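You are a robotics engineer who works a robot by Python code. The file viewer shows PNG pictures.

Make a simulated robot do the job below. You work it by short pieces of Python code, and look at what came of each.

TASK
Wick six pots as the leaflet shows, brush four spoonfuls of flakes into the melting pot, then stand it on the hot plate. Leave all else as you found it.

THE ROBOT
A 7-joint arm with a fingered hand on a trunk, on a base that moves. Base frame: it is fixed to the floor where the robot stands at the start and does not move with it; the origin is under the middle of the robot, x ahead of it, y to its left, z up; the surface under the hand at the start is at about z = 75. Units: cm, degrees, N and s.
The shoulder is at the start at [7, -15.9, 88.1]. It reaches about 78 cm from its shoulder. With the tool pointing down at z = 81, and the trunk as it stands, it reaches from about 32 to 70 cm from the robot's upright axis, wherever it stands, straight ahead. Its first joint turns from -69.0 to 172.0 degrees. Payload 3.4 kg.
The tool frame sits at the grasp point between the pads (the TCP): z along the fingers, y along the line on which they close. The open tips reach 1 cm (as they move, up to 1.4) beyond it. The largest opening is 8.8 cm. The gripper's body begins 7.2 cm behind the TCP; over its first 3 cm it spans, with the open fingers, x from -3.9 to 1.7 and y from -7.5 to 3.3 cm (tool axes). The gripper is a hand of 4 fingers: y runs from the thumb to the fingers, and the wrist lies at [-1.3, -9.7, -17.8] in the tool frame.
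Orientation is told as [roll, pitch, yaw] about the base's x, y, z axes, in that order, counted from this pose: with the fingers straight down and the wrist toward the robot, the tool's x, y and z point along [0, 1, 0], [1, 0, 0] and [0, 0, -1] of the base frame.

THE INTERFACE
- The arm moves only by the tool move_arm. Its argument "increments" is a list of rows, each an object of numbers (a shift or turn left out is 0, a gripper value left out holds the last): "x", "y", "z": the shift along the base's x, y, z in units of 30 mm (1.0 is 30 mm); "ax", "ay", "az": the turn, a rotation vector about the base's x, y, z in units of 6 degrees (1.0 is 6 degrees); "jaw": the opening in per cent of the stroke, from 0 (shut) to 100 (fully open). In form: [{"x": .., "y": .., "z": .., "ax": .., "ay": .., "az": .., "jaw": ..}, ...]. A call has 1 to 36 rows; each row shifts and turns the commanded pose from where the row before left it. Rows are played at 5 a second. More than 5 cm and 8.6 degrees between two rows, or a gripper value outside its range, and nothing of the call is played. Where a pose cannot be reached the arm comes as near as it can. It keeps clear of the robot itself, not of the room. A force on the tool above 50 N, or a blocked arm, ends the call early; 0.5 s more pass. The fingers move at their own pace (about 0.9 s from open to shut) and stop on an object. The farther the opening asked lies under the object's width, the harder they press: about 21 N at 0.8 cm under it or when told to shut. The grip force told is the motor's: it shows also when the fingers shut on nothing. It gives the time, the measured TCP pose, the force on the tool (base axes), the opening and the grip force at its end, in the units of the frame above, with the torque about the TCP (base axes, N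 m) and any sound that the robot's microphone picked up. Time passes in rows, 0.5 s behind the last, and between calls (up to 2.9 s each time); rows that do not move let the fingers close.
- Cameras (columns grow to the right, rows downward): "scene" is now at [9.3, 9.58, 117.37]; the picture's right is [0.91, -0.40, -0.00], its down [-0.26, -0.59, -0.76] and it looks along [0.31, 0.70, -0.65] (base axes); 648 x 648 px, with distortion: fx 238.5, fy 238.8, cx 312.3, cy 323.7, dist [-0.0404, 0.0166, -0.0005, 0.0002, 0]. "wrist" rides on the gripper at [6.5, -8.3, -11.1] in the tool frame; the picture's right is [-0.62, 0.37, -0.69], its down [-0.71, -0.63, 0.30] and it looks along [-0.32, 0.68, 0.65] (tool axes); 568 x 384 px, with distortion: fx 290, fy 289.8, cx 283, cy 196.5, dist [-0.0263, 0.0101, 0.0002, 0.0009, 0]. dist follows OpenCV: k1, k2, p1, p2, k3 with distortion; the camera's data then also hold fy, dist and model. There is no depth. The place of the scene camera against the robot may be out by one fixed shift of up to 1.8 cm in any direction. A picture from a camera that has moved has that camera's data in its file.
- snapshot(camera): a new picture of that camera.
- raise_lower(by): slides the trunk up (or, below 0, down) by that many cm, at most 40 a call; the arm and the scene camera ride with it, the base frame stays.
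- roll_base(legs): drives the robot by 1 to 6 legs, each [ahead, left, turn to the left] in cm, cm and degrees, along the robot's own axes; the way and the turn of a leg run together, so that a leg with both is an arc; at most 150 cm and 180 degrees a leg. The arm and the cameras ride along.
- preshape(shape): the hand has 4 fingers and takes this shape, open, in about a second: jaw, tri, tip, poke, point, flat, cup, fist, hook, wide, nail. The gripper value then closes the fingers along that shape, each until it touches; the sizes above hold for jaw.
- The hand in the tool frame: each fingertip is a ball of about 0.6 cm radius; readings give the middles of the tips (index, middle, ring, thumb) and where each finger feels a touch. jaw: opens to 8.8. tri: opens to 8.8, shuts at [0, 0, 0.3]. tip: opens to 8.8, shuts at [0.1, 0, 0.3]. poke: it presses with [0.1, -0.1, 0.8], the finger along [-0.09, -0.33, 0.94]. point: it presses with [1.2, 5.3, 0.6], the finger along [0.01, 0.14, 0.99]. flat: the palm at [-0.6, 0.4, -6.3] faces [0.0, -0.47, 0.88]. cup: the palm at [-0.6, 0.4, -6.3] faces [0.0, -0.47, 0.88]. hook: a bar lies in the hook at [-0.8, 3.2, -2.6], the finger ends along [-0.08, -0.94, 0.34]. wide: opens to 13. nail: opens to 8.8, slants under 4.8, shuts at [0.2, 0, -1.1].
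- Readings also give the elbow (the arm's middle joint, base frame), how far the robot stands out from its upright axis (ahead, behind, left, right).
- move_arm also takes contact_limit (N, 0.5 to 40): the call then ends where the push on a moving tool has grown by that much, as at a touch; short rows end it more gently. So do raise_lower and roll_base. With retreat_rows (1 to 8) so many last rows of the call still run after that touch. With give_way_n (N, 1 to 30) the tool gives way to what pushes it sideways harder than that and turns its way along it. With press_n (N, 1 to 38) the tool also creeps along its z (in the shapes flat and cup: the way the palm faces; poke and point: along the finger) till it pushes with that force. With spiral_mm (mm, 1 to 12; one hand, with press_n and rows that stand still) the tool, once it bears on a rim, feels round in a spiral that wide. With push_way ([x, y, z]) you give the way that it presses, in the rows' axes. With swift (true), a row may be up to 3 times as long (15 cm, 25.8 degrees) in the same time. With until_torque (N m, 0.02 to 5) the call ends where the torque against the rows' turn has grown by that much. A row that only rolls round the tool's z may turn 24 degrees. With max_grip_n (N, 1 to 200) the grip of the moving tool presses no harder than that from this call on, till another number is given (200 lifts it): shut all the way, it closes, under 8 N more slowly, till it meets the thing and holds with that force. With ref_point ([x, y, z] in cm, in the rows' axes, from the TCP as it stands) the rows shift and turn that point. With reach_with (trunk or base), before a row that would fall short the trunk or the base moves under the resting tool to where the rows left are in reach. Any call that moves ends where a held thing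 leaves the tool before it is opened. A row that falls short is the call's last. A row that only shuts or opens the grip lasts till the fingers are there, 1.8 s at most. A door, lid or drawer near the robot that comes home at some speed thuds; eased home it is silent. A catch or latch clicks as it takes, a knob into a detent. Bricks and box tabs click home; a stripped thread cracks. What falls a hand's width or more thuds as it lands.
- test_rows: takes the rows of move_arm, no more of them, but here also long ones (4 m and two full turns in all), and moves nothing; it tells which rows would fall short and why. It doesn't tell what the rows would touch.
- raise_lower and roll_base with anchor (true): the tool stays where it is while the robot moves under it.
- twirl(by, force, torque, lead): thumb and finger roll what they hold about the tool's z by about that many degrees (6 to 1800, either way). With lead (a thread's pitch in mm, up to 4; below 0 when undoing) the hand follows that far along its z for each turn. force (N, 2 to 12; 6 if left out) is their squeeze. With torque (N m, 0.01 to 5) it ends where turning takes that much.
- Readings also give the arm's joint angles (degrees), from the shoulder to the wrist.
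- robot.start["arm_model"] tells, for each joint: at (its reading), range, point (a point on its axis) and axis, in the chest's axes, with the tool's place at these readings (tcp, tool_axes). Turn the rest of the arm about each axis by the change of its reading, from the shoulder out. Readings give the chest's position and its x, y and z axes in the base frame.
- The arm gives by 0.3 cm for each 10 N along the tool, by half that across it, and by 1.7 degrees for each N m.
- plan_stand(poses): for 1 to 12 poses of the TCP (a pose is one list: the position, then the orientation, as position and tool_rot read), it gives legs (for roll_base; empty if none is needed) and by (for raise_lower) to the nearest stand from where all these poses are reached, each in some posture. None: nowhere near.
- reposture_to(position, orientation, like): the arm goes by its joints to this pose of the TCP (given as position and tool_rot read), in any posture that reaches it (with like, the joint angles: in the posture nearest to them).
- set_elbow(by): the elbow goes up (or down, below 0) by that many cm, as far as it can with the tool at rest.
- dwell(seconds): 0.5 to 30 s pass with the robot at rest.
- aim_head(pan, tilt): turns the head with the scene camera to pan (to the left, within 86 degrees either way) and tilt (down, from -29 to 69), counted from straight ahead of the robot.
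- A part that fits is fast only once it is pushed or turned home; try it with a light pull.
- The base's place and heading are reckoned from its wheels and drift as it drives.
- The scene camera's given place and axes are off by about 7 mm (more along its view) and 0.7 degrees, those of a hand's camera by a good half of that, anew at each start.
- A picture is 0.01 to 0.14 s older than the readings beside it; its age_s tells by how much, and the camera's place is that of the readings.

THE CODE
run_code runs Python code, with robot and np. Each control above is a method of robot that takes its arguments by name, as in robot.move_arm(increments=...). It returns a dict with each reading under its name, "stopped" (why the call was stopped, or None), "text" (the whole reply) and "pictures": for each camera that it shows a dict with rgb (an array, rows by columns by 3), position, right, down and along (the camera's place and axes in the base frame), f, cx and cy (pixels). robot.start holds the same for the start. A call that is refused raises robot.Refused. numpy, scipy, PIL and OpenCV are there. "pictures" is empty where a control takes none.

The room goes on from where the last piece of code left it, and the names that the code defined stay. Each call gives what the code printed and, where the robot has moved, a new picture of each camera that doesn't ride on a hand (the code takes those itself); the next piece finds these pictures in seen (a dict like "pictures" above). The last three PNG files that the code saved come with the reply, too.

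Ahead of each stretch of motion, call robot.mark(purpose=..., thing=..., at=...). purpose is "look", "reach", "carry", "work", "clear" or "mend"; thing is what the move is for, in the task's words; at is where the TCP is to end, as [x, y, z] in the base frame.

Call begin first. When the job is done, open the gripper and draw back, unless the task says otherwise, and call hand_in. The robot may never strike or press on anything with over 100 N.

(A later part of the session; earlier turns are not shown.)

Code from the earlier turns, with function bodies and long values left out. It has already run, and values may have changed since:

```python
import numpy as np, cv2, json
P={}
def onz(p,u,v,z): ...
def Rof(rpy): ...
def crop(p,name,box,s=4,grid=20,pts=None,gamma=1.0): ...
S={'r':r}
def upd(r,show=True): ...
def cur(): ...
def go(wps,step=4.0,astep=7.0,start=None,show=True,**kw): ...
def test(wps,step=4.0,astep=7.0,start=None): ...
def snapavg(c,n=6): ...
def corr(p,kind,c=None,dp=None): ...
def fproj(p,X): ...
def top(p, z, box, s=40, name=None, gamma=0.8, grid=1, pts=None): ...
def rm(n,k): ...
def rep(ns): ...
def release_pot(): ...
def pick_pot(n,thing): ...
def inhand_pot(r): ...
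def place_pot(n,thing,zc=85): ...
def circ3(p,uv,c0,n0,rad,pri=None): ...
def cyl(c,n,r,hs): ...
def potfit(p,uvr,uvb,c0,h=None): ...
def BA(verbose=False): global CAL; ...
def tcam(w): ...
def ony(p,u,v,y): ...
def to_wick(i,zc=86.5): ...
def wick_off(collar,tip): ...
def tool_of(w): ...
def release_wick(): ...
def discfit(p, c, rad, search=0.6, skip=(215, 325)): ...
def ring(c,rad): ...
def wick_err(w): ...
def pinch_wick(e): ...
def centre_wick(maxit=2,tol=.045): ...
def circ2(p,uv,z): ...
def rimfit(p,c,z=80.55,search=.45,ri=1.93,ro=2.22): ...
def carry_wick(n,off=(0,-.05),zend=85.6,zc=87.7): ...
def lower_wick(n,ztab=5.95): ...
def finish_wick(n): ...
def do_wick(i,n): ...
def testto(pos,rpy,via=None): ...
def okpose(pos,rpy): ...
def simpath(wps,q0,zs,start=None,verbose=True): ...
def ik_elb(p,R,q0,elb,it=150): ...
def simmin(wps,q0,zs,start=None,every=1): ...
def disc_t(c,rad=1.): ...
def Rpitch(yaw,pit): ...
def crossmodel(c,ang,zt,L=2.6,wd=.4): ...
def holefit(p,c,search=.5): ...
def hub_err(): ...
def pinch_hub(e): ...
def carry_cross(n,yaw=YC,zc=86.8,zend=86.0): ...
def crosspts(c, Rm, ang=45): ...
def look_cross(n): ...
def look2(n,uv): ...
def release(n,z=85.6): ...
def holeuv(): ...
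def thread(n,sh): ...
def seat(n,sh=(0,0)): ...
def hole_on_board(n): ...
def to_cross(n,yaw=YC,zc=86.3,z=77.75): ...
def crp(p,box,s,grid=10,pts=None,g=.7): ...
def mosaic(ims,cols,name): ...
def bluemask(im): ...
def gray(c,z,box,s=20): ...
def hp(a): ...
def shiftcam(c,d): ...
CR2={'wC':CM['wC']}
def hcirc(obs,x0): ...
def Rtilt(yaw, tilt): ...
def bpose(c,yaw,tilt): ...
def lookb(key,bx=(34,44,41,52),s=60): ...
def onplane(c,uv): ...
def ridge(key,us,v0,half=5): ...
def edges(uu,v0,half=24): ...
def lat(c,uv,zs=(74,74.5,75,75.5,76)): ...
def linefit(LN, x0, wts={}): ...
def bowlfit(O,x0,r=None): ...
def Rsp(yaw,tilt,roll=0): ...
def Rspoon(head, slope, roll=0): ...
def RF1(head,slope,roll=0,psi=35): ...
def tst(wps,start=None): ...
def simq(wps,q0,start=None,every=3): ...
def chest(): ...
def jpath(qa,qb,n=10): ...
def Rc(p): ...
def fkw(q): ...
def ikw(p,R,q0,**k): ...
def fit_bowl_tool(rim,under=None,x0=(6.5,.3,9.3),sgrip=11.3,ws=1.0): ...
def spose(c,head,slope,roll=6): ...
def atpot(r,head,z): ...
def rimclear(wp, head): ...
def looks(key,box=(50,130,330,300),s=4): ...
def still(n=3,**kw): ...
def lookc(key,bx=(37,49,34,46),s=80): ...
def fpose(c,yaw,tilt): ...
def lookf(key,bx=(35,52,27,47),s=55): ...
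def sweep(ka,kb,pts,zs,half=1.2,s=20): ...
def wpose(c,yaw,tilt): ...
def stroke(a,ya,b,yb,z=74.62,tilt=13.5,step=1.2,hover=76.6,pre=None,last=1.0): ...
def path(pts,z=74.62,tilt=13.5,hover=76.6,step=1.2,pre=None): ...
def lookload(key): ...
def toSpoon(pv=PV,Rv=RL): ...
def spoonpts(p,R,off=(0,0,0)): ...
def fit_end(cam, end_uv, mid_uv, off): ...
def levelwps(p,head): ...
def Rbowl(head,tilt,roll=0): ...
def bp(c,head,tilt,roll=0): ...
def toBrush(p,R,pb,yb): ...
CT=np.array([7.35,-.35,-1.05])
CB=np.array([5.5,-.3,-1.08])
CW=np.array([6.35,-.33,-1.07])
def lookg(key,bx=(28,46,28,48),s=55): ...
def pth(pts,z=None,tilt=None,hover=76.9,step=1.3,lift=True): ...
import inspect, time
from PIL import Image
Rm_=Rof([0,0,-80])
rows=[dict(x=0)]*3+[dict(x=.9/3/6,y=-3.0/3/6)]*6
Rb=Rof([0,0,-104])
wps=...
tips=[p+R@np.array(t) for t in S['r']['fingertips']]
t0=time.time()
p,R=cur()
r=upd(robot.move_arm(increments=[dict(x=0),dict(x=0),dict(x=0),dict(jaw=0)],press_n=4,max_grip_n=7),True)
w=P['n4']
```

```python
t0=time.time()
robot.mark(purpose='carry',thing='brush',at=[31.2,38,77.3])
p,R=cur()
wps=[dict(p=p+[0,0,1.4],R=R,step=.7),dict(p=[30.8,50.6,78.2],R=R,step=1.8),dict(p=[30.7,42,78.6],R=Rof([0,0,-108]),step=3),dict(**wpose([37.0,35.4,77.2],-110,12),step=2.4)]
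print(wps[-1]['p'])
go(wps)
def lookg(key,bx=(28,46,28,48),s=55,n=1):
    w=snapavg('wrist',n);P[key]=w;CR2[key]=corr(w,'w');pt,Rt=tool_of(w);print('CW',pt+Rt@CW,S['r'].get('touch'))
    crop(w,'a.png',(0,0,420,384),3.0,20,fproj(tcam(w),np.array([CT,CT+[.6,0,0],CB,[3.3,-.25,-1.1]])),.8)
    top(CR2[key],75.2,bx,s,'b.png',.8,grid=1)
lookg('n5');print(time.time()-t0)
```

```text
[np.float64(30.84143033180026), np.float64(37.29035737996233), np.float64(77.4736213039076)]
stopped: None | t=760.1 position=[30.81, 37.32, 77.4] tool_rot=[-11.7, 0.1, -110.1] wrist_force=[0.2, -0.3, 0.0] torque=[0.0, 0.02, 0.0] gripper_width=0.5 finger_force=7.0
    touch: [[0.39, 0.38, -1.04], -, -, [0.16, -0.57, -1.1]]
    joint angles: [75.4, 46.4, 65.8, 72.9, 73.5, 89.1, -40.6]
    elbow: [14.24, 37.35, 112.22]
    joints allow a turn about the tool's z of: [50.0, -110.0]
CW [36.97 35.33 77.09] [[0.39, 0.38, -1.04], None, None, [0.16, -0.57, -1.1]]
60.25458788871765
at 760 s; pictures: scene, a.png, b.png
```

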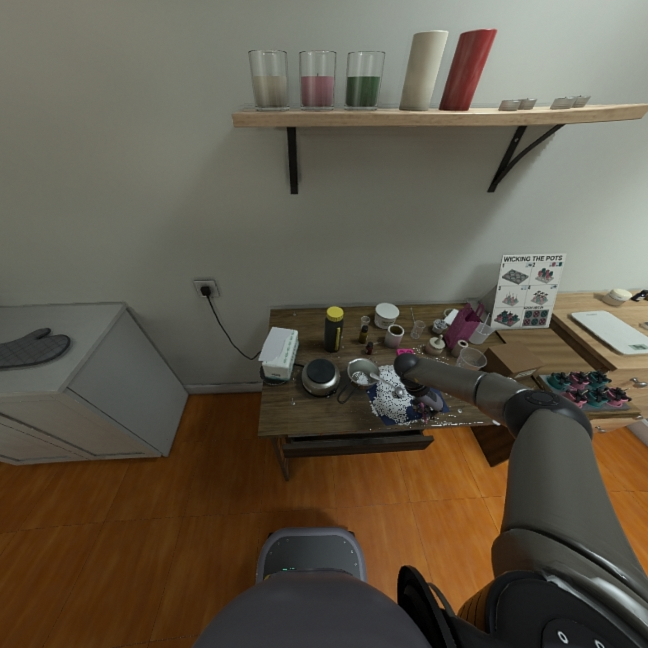

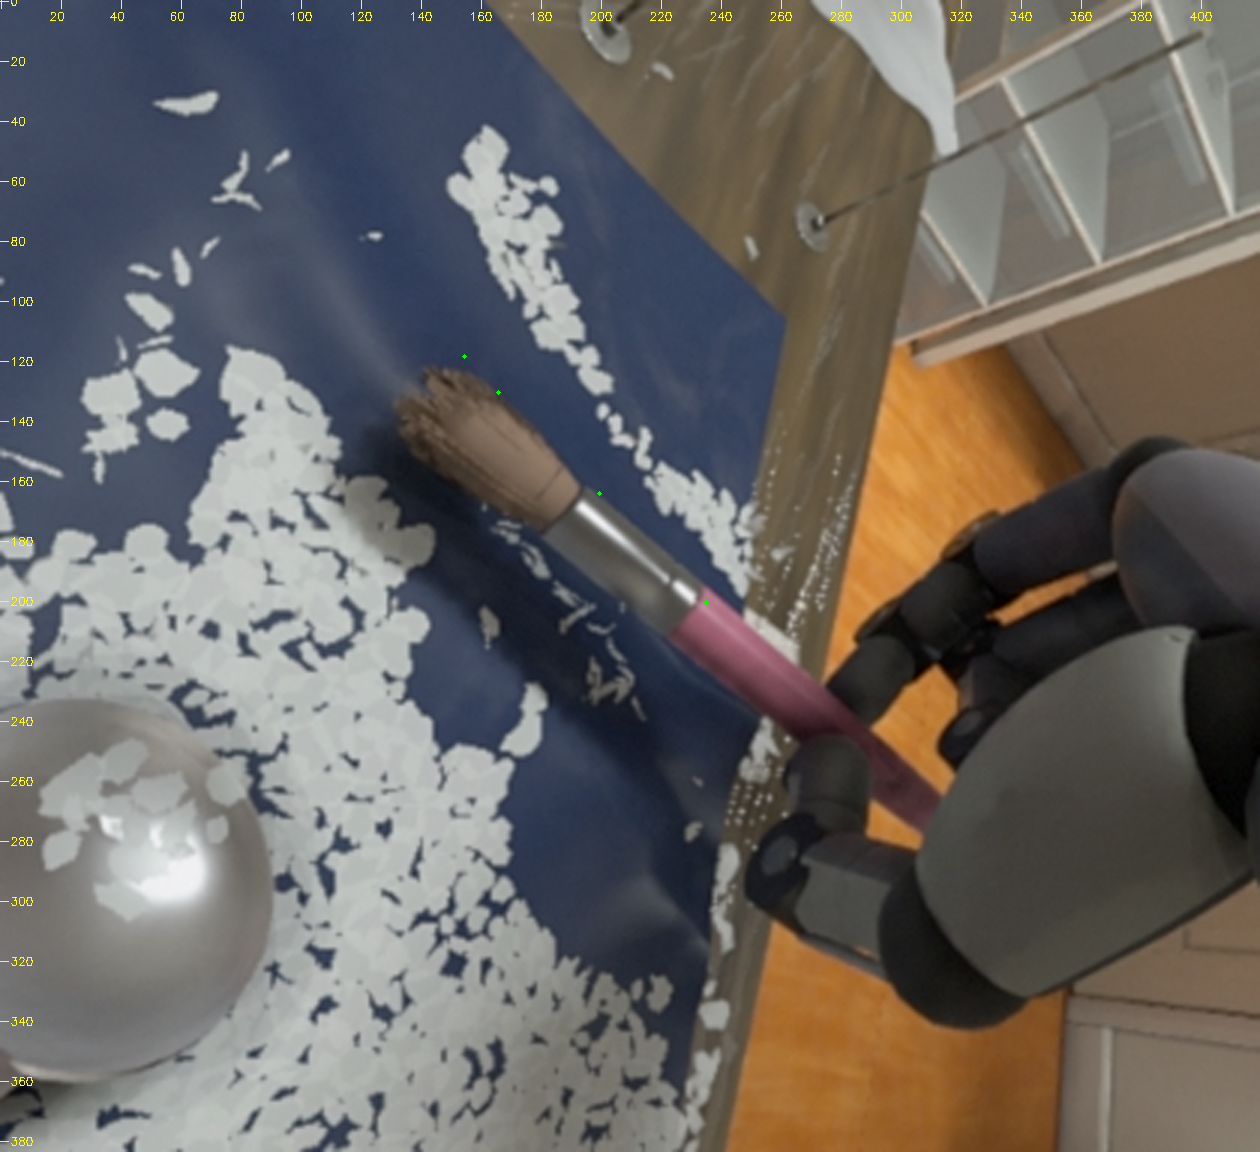

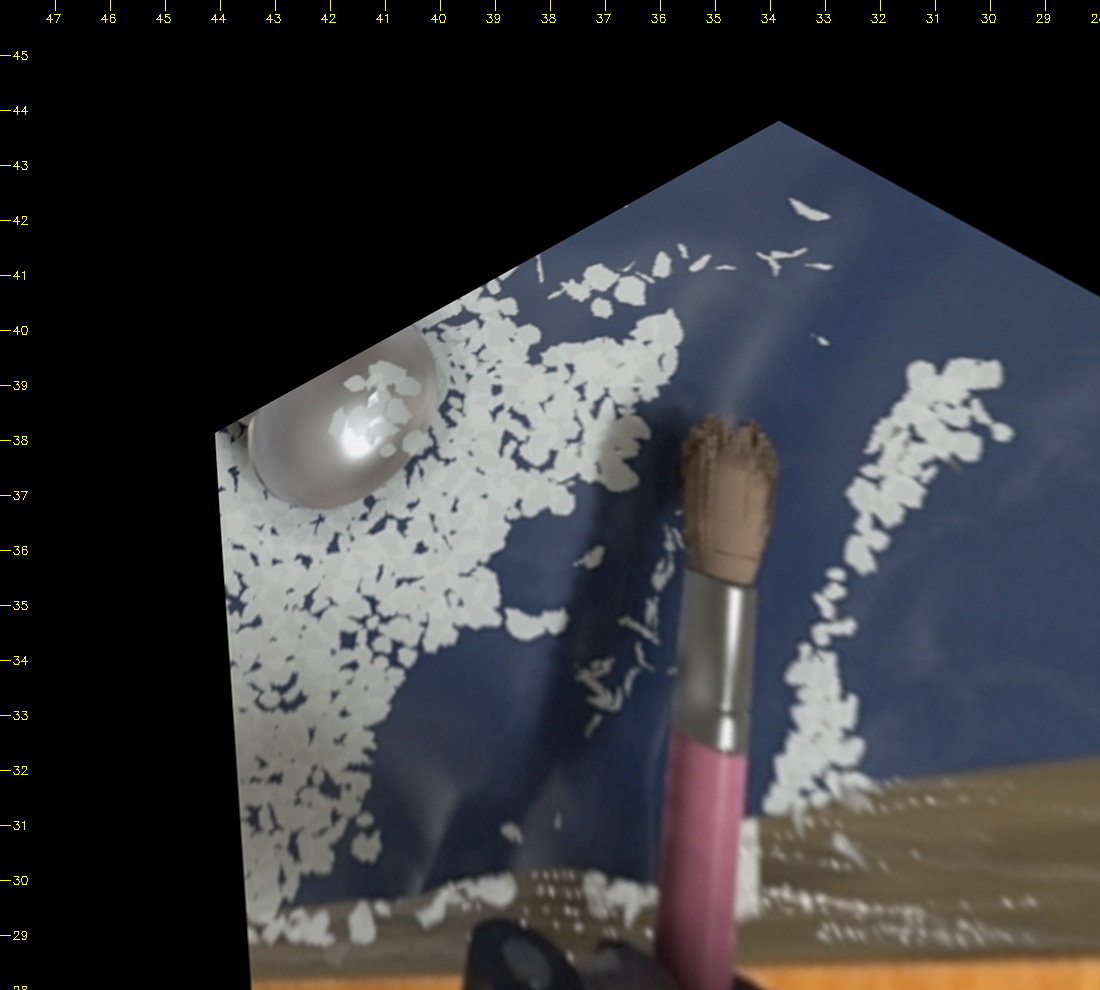

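```python
t0=time.time()
w=P['n5'];tc=tcam(w)
for uv in [(141,130),(160,147),(187,170),(229,203)]: print(uv,onz(tc,uv[0],uv[1],-1.08))
CWold=CW.copy()
q=onz(tc,187,170,-1.08);qt=onz(tc,141,130,-1.08)
CB=np.array(q);CT=np.array(qt)+(np.array(q)-np.array(qt))/np.linalg.norm(np.array(q)-np.array(qt))*.55
CW=CB+(CT-CB)*.46;CW[2]=-1.07
print(CB,CT,CW)
```

```text
(141, 130) [ 7.86 -1.21 -1.08]
(160, 147) [ 6.98 -1.13 -1.08]
(187, 170) [ 5.66 -0.97 -1.08]
(229, 203) [ 3.44 -0.59 -1.08]
[ 5.66 -0.97 -1.08] [ 7.32 -1.15 -1.08] [ 6.42 -1.05 -1.07]
at 760 s; pictures: none, as the robot has not moved
```

```python
t0=time.time()
robot.mark(purpose='work',thing='brush flakes into the spoon',at=[32.8,42.9,75.5])
TL=17.0
wps=pth([(38.2,34.9,-106),(38.3,37.4,-112),(38.3,39.0,-118,.9),(38.45,39.9,-120,.5)],lift=False)
go(wps)
lookg('n6');print(time.time()-t0)
```

```text
stopped: None | t=763.7 position=[32.34, 42.19, 75.48] tool_rot=[-17.2, 0.4, -120.1] wrist_force=[0.5, 0.1, -0.1] torque=[-0.01, 0.0, 0.01] gripper_width=0.49 finger_force=6.9
    touch: [[0.27, 0.26, -1.0], -, -, [0.23, -0.59, -1.15]]
    joint angles: [70.4, 33.0, 69.0, 53.5, 84.1, 93.5, -41.6]
    elbow: [17.21, 42.71, 109.73]
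    joints allow a turn about the tool's z of: [20.0, -120.0]
CW [38.45 39.87 74.55] [[0.27, 0.26, -1.0], None, None, [0.23, -0.59, -1.15]]
120.57177758216858
at 764 s; pictures: scene, a.png, b.png
```

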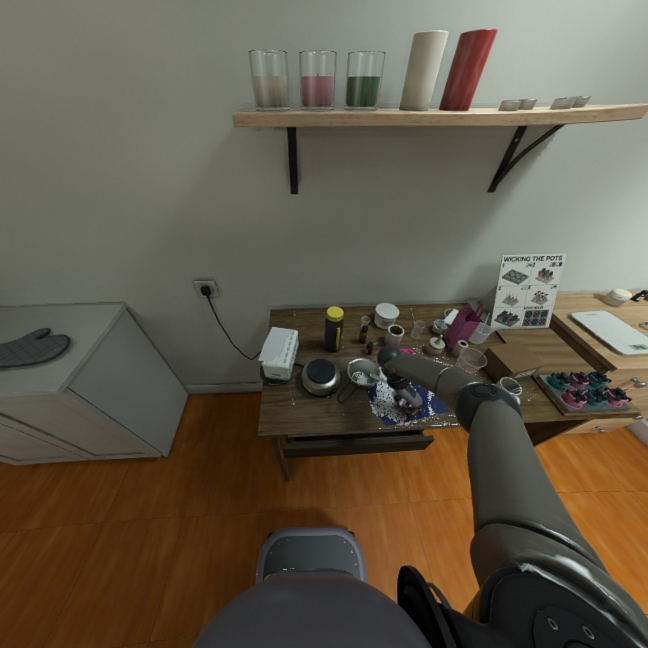

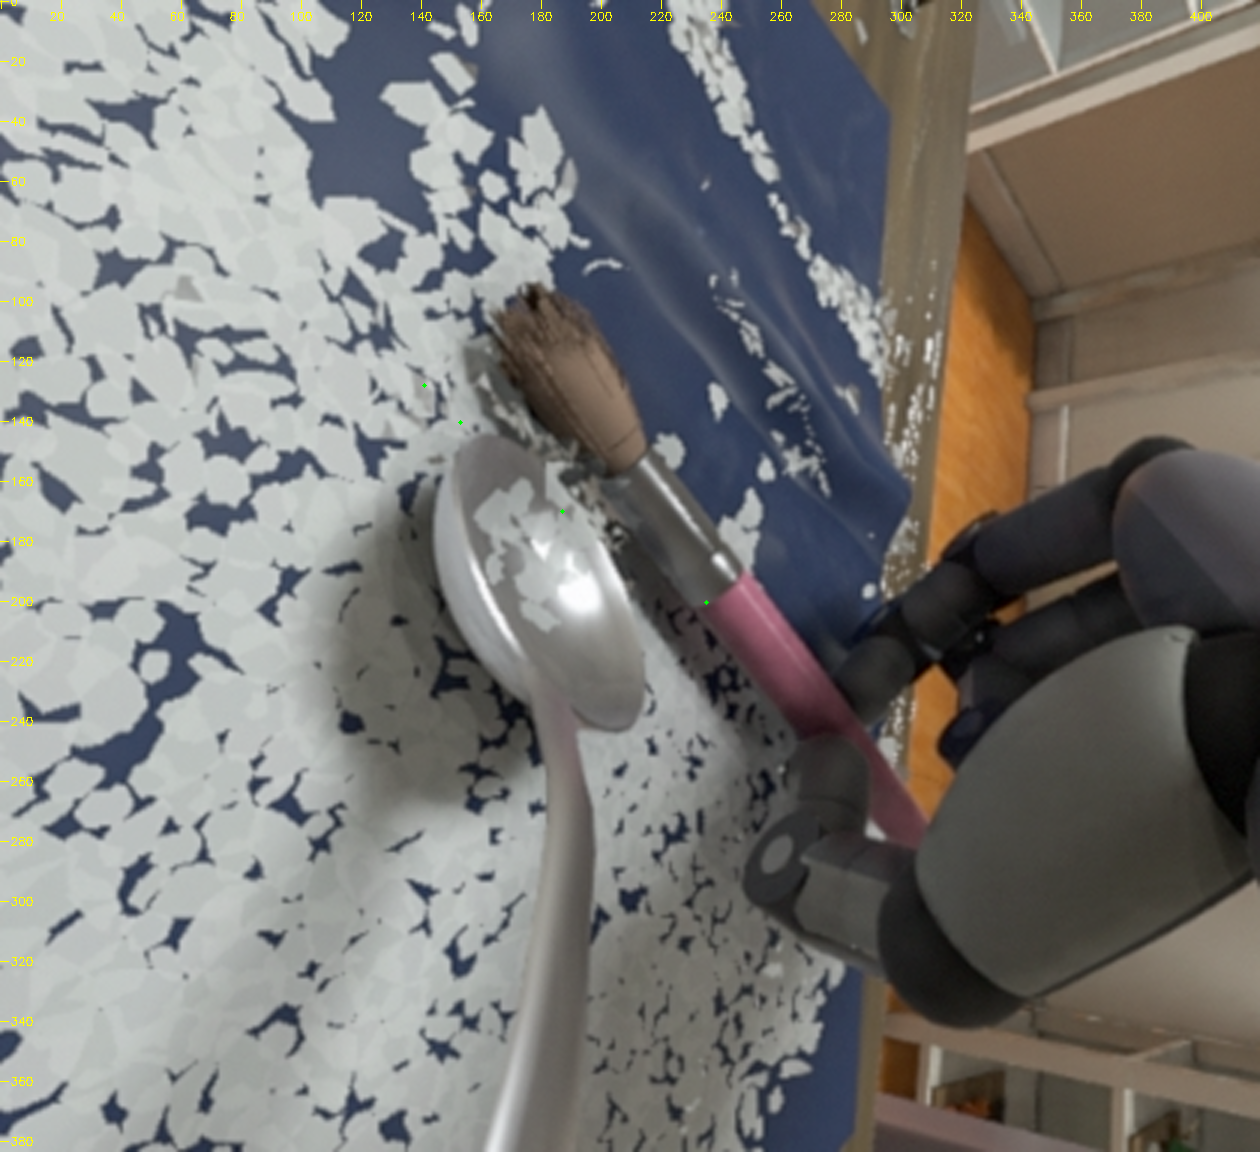

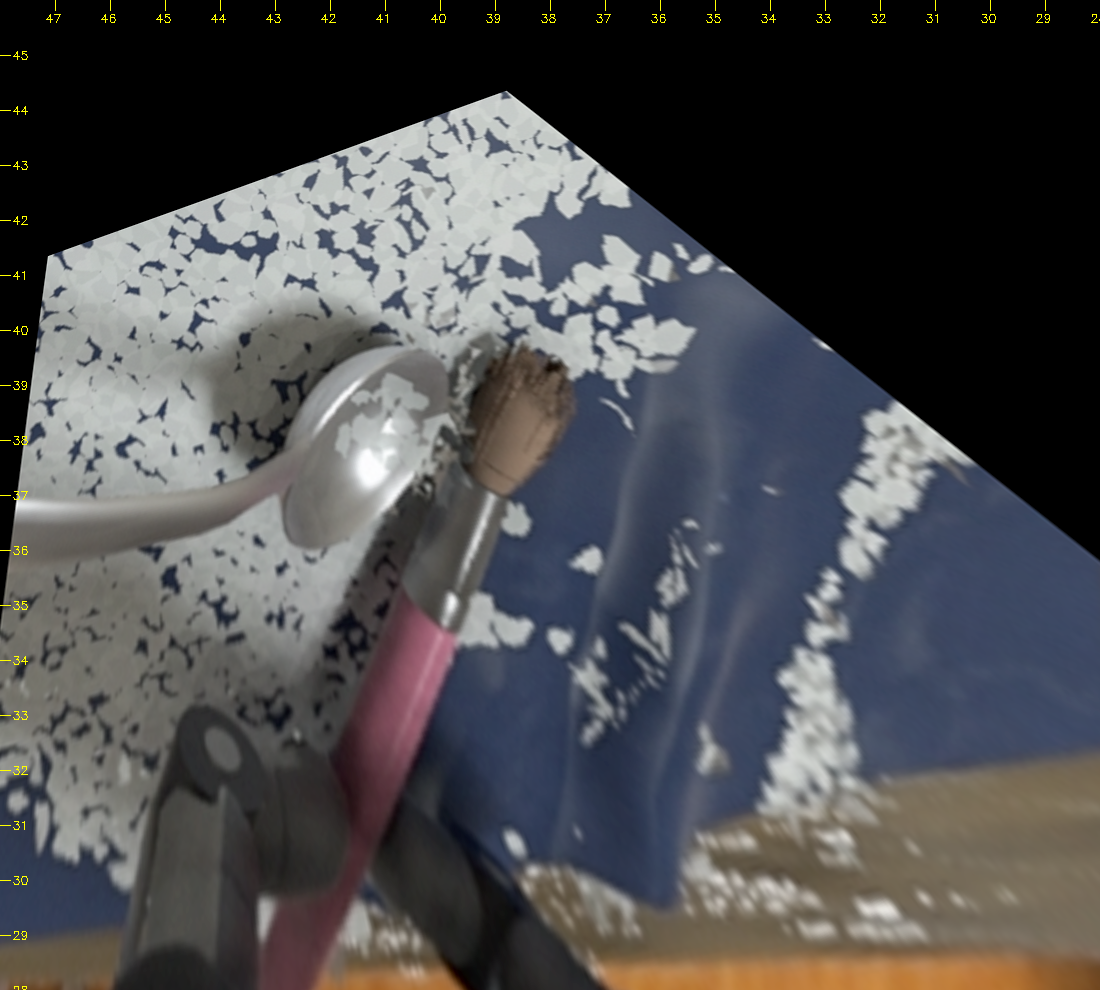

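```python
t0=time.time()
go([dict(**wpose([38.75,40.45,74.62],-119,TL),step=.35),dict(**wpose([38.9,40.8,74.8],-118,TL),step=.45)],show=False)
lookg('n7');print(time.time()-t0)
```

```text
CW [38.96 40.78 74.67] [[0.34, 0.27, -1.04], None, None, [0.18, -0.58, -0.91]]
99.16618299484253
at 768 s; pictures: scene, a.png, b.png
```

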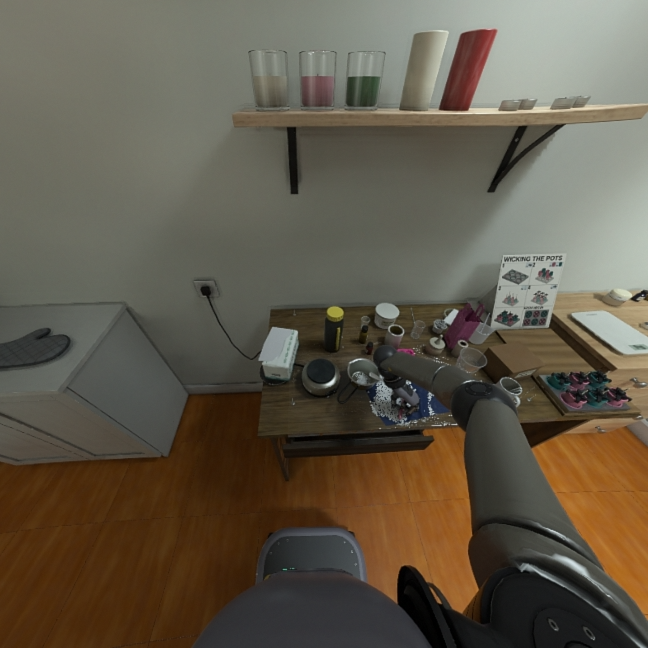

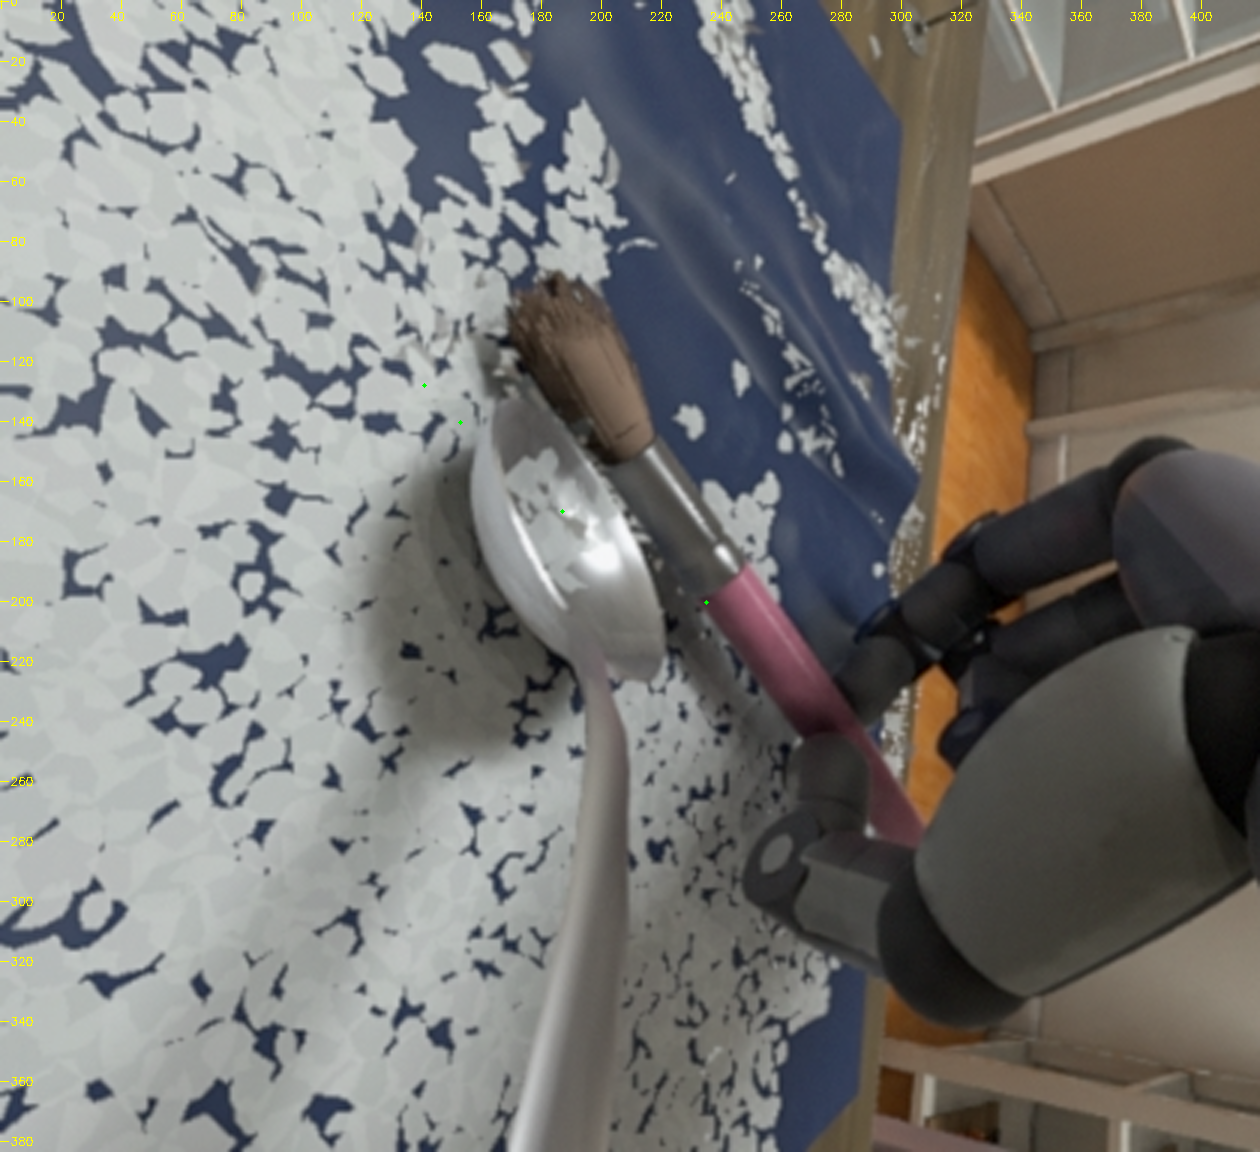

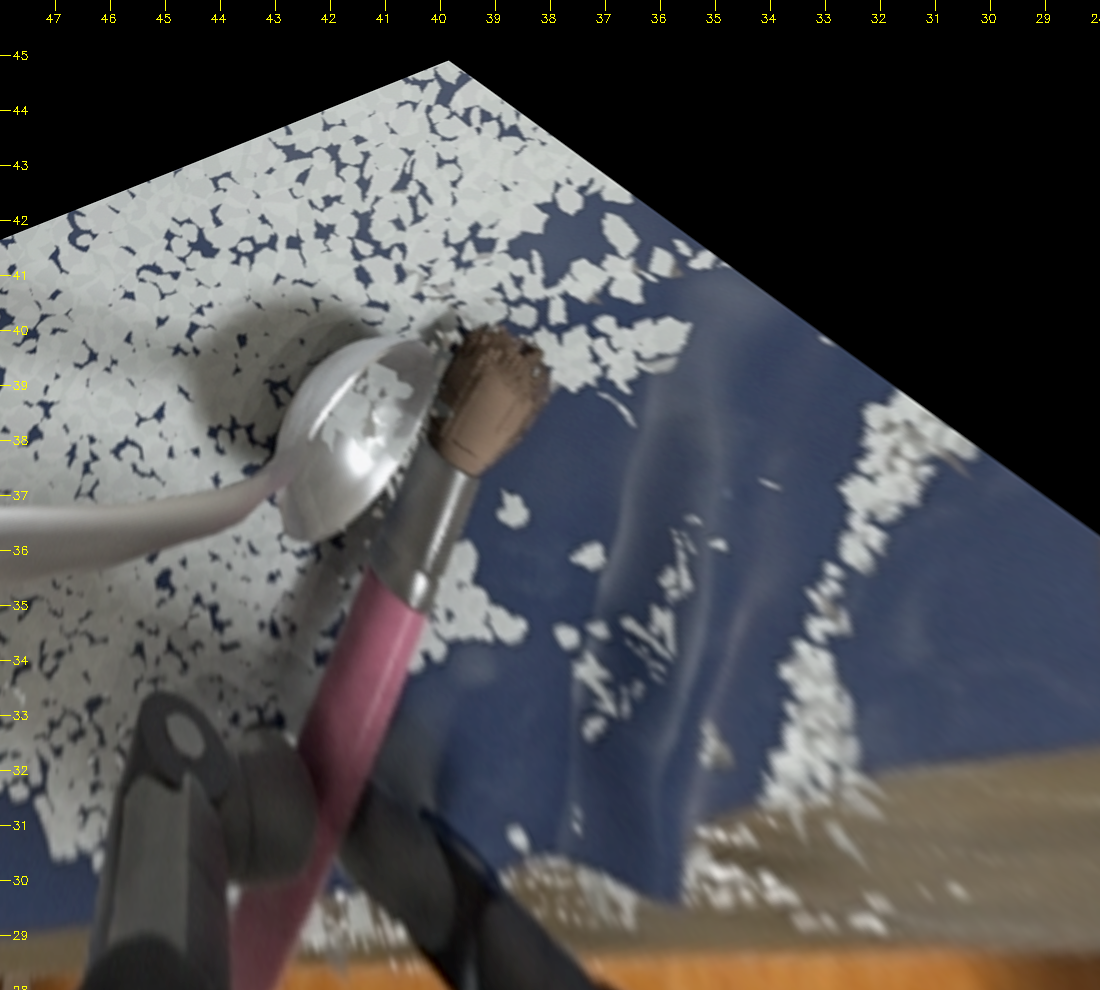

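```python
t0=time.time()
robot.mark(purpose='work',thing='brush flakes together in front of the spoon',at=[30,38.5,75.5])
CW=np.array([6.4,-.5,-1.07])
p,R=cur();c=p+R@CW
wps=[dict(**wpose([c[0]-.5,c[1]-.9,76.0],-118,TL-2),step=.9),dict(**wpose([36.3,40.3,78.0],-110,12),step=2.0),dict(**wpose([34.6,46,78.0],-98,12),step=3.2),dict(**wpose([34.2,52.9,77.0],-86,13),step=3.5),dict(**wpose([34.2,52.9,74.6],-84,TL),step=.9),
 dict(**wpose([34.9,46,74.6],-84,TL),step=1.5),dict(**wpose([35.3,41.8,74.6],-82,TL),step=1.5),dict(**wpose([36.0,38.9,74.6],-76,TL),step=1.1)]
test(wps)
go(wps,contact_limit=None) if False else go(wps)
lookg('n8',(27,46,30,54),46);print(time.time()-t0)
```

```text
23 every row is in reach
fingertips at the last pose, as now bent (base frame): [[30.6, 36.3, 76.4], [30.5, 37.2, 80.4], [29.3, 37.1, 81.4], [30.1, 37.9, 76.6]]
stopped: None | t=773.5 position=[29.87, 36.79, 75.66] tool_rot=[-16.7, 0.0, -75.6] wrist_force=[0.6, 0.8, -1.0] torque=[0.01, -0.03, -0.02] gripper_width=0.38 finger_force=6.9
    touch: [[0.19, 0.21, -0.78], -, -, [0.2, -0.56, -1.03]]
    joint angles: [79.4, 49.4, 54.8, 85.6, 57.5, 79.2, -57.4]
    elbow: [13.26, 35.76, 113.2]
    joints allow a turn about the tool's z of: [70.0, -80.0]
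CW [36.02 38.81 74.89] [[0.19, 0.21, -0.78], None, None, [0.2, -0.56, -1.03]]
206.91691541671753
at 774 s; pictures: scene, a.png, b.png
```

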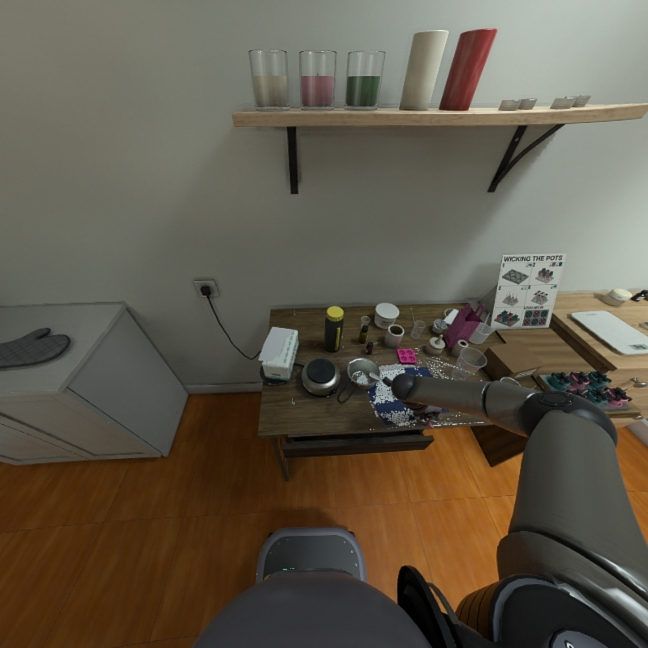

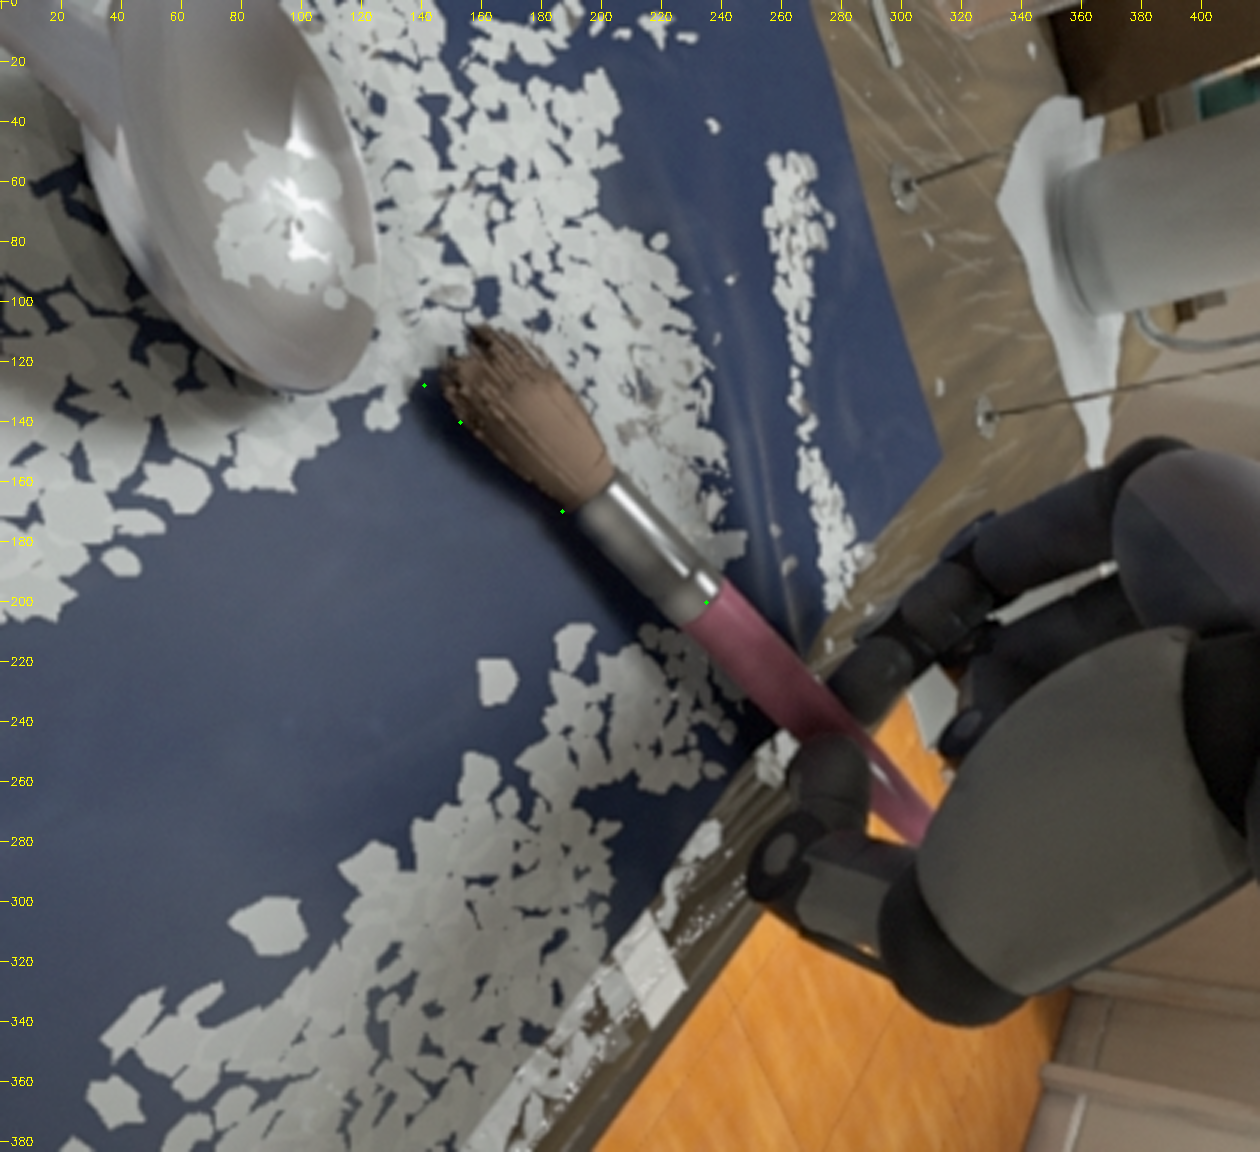

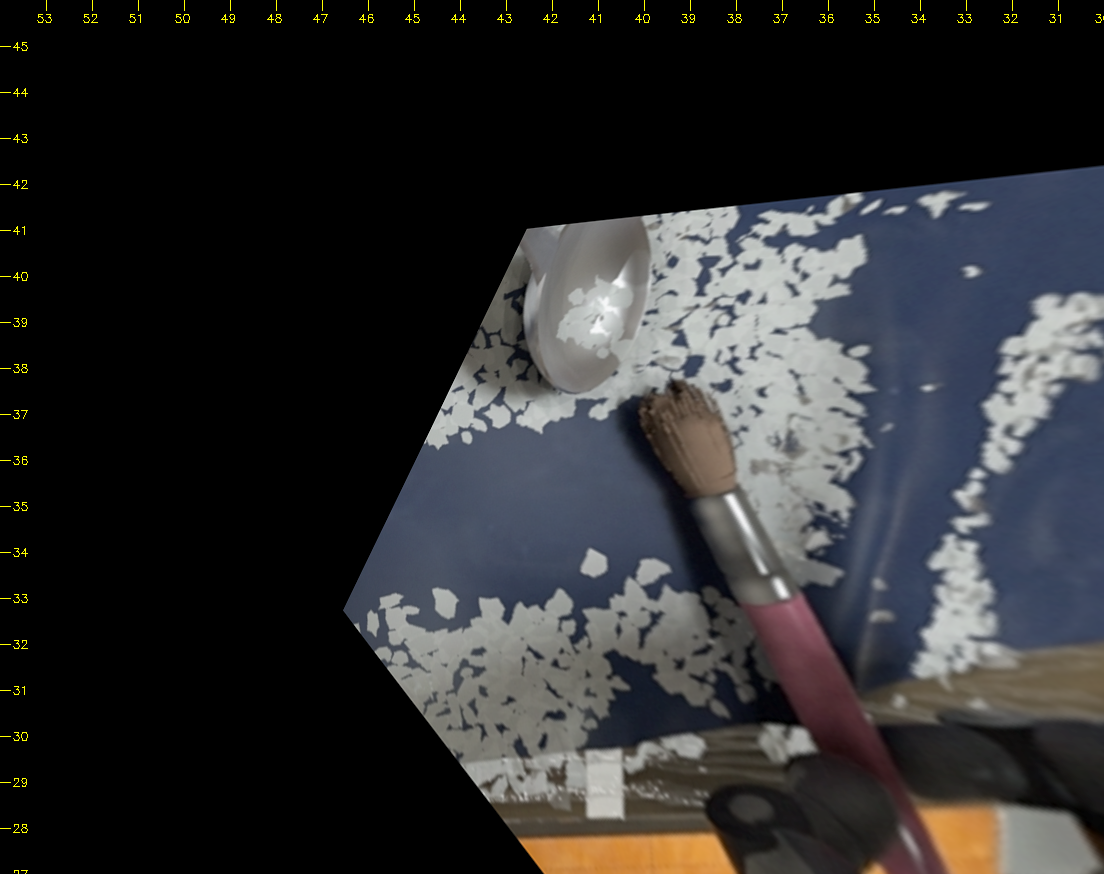

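```python
t0=time.time()
robot.mark(purpose='work',thing='brush flakes into the spoon',at=[32.8,42.6,75.5])
wps=[dict(**wpose([35.9,39.2,76.4],-82,TL-3),step=.9),dict(**wpose([35.8,36.5,77.1],-102,TL-4),step=2,astep=8),dict(**wpose([36.0,33.9,76.5],-122,TL-3),step=2,astep=8),dict(**wpose([36.0,33.9,74.6],-124,TL),step=1.0),
 dict(**wpose([37.5,37.3,74.55],-120,TL),step=1.3),dict(**wpose([38.45,39.5,74.55],-116,TL),step=1.1),dict(**wpose([38.65,40.0,74.6],-115,TL),step=.6)]
go(wps)
lookg('n9');print(time.time()-t0)
```

```text
stopped: None | t=777.6 position=[32.57, 42.35, 75.25] tool_rot=[-17.3, 0.0, -115.1] wrist_force=[-0.9, 0.6, 0.9] torque=[-0.04, -0.04, 0.0] gripper_width=0.41 finger_force=7.1
    touch: [[0.28, 0.27, -0.72], -, -, [0.23, -0.49, -0.78]]
    joint angles: [71.3, 32.0, 66.4, 54.1, 83.2, 92.1, -44.2]
    elbow: [17.28, 42.96, 109.69]
    joints allow a turn about the tool's z of: [20.0, -110.0]
CW [38.71 39.95 74.42] [[0.28, 0.27, -0.72], None, None, [0.23, -0.49, -0.78]]
144.51114559173584
at 778 s; pictures: scene, a.png, b.png
```

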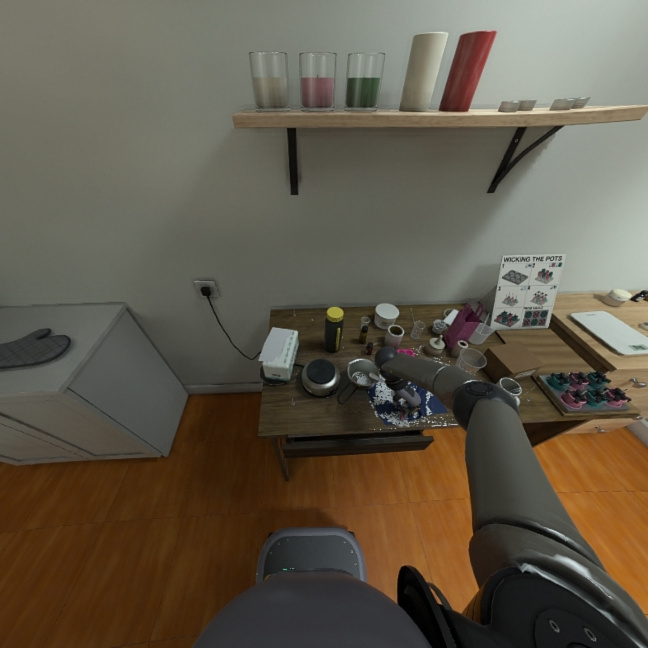

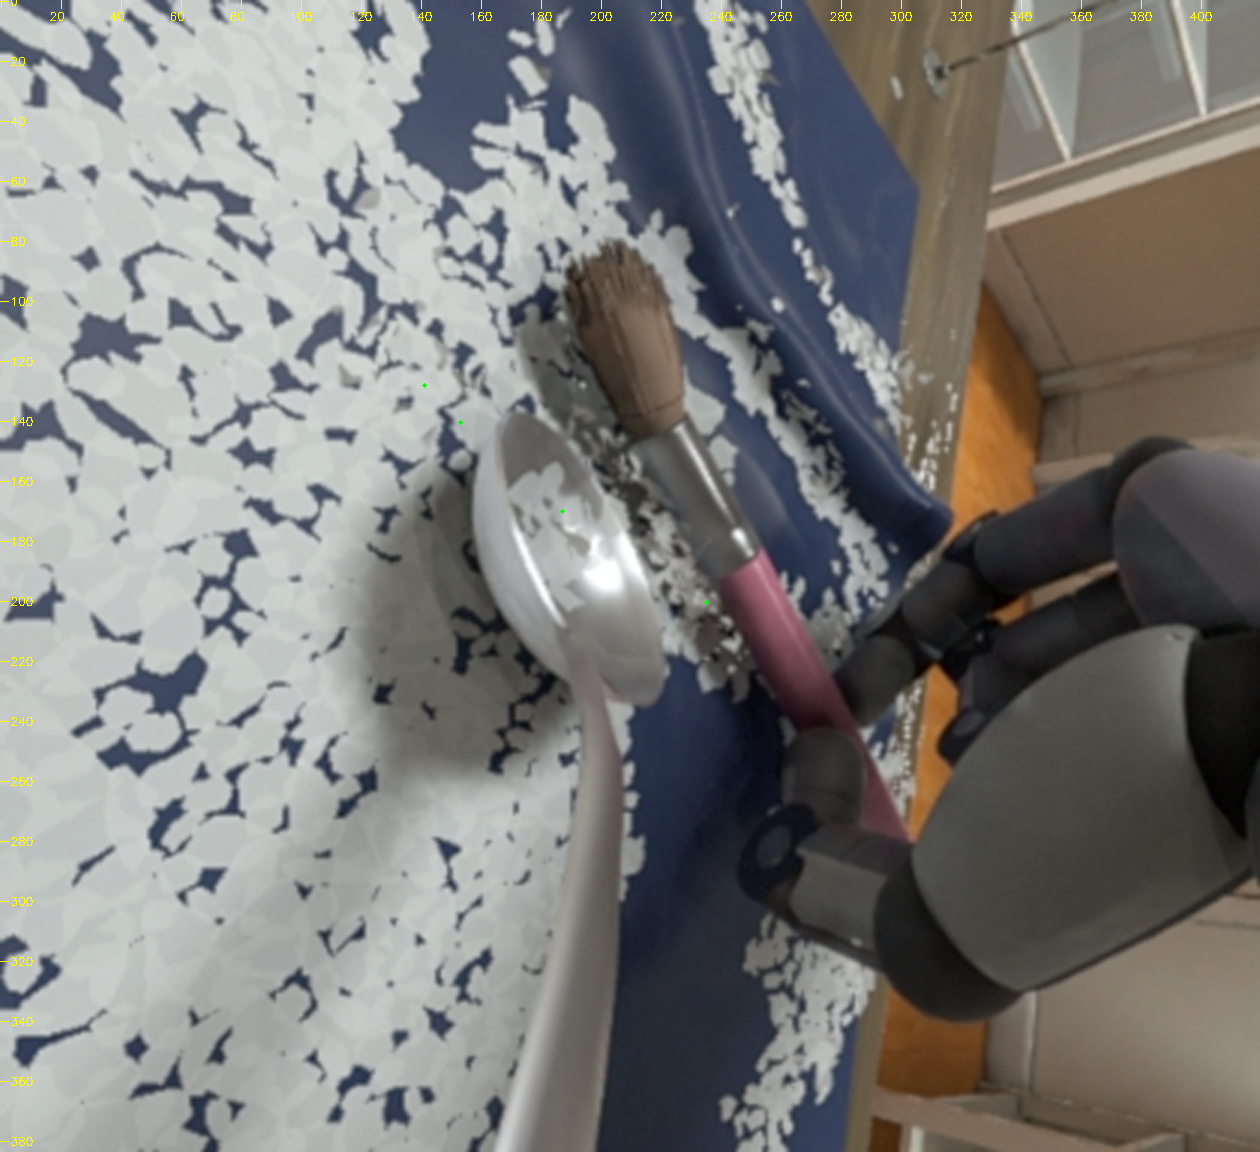

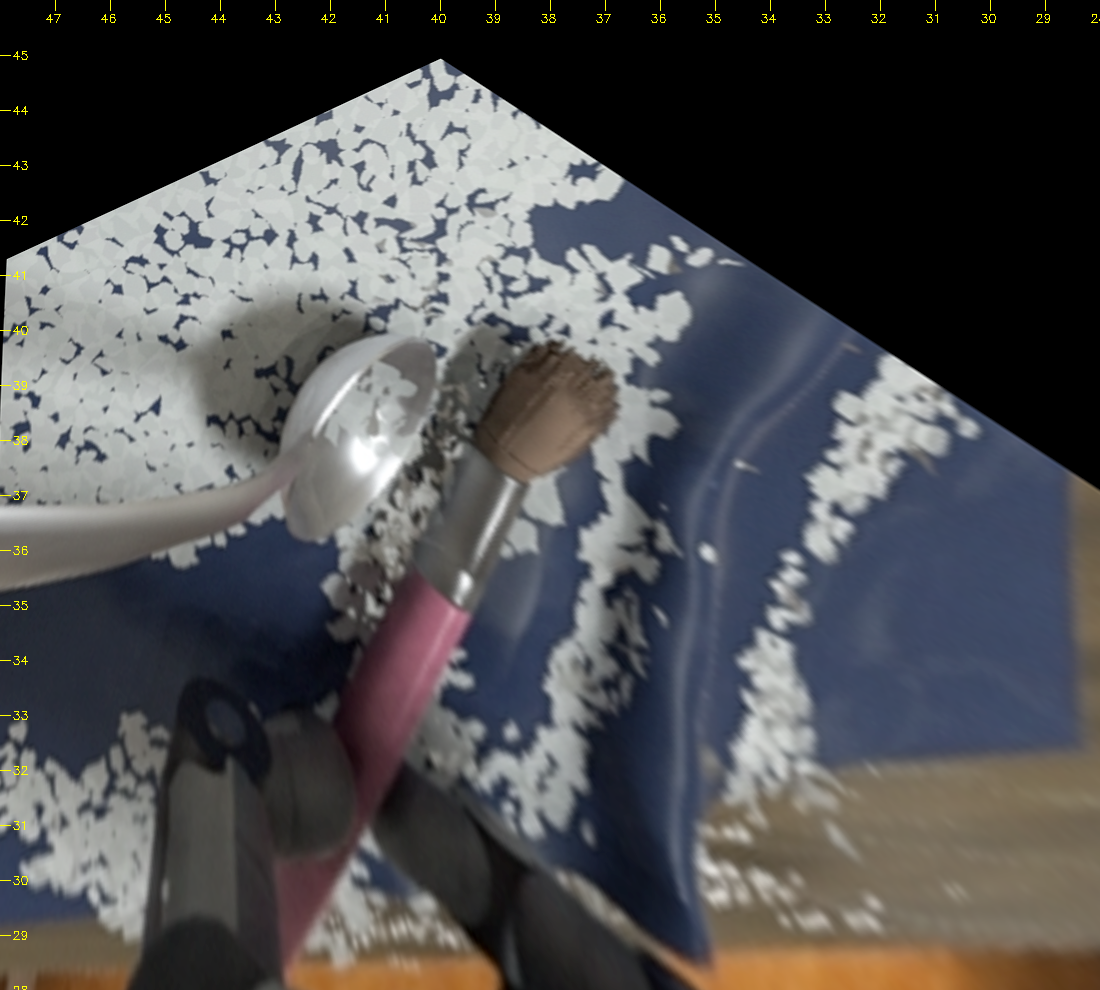

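```python
ks=list(P.keys())
def tile(keys,name,cols=3,sc=1.0):
    ims=[]
    for k in keys:
        a=np.array(Image.fromarray(P[k]['rgb']).resize((int(568*sc),int(384*sc))))
        a=a.copy();cv2.putText(a,k,(int(480*sc),30),0,.9,(255,255,0),2);ims.append(a)
    while len(ims)%cols: ims.append(np.zeros_like(ims[0]))
    Image.fromarray(np.vstack([np.hstack(ims[i:i+cols]) for i in range(0,len(ims),cols)])).save(name)
tile(['f1','f2','f3','f4','f5','f6','f7','f8','f9'],'a.png',3,.95)
tile(['k1','k2','p1','p2','p3','p4','p5','p6','p7'],'b.png',3,.95)
tile(['p8','p9','k4','g1','g2','g3','g4','g5','g6'],'c.png',3,.95)
```

```text
at 778 s; pictures: a.png, b.png, c.png
```

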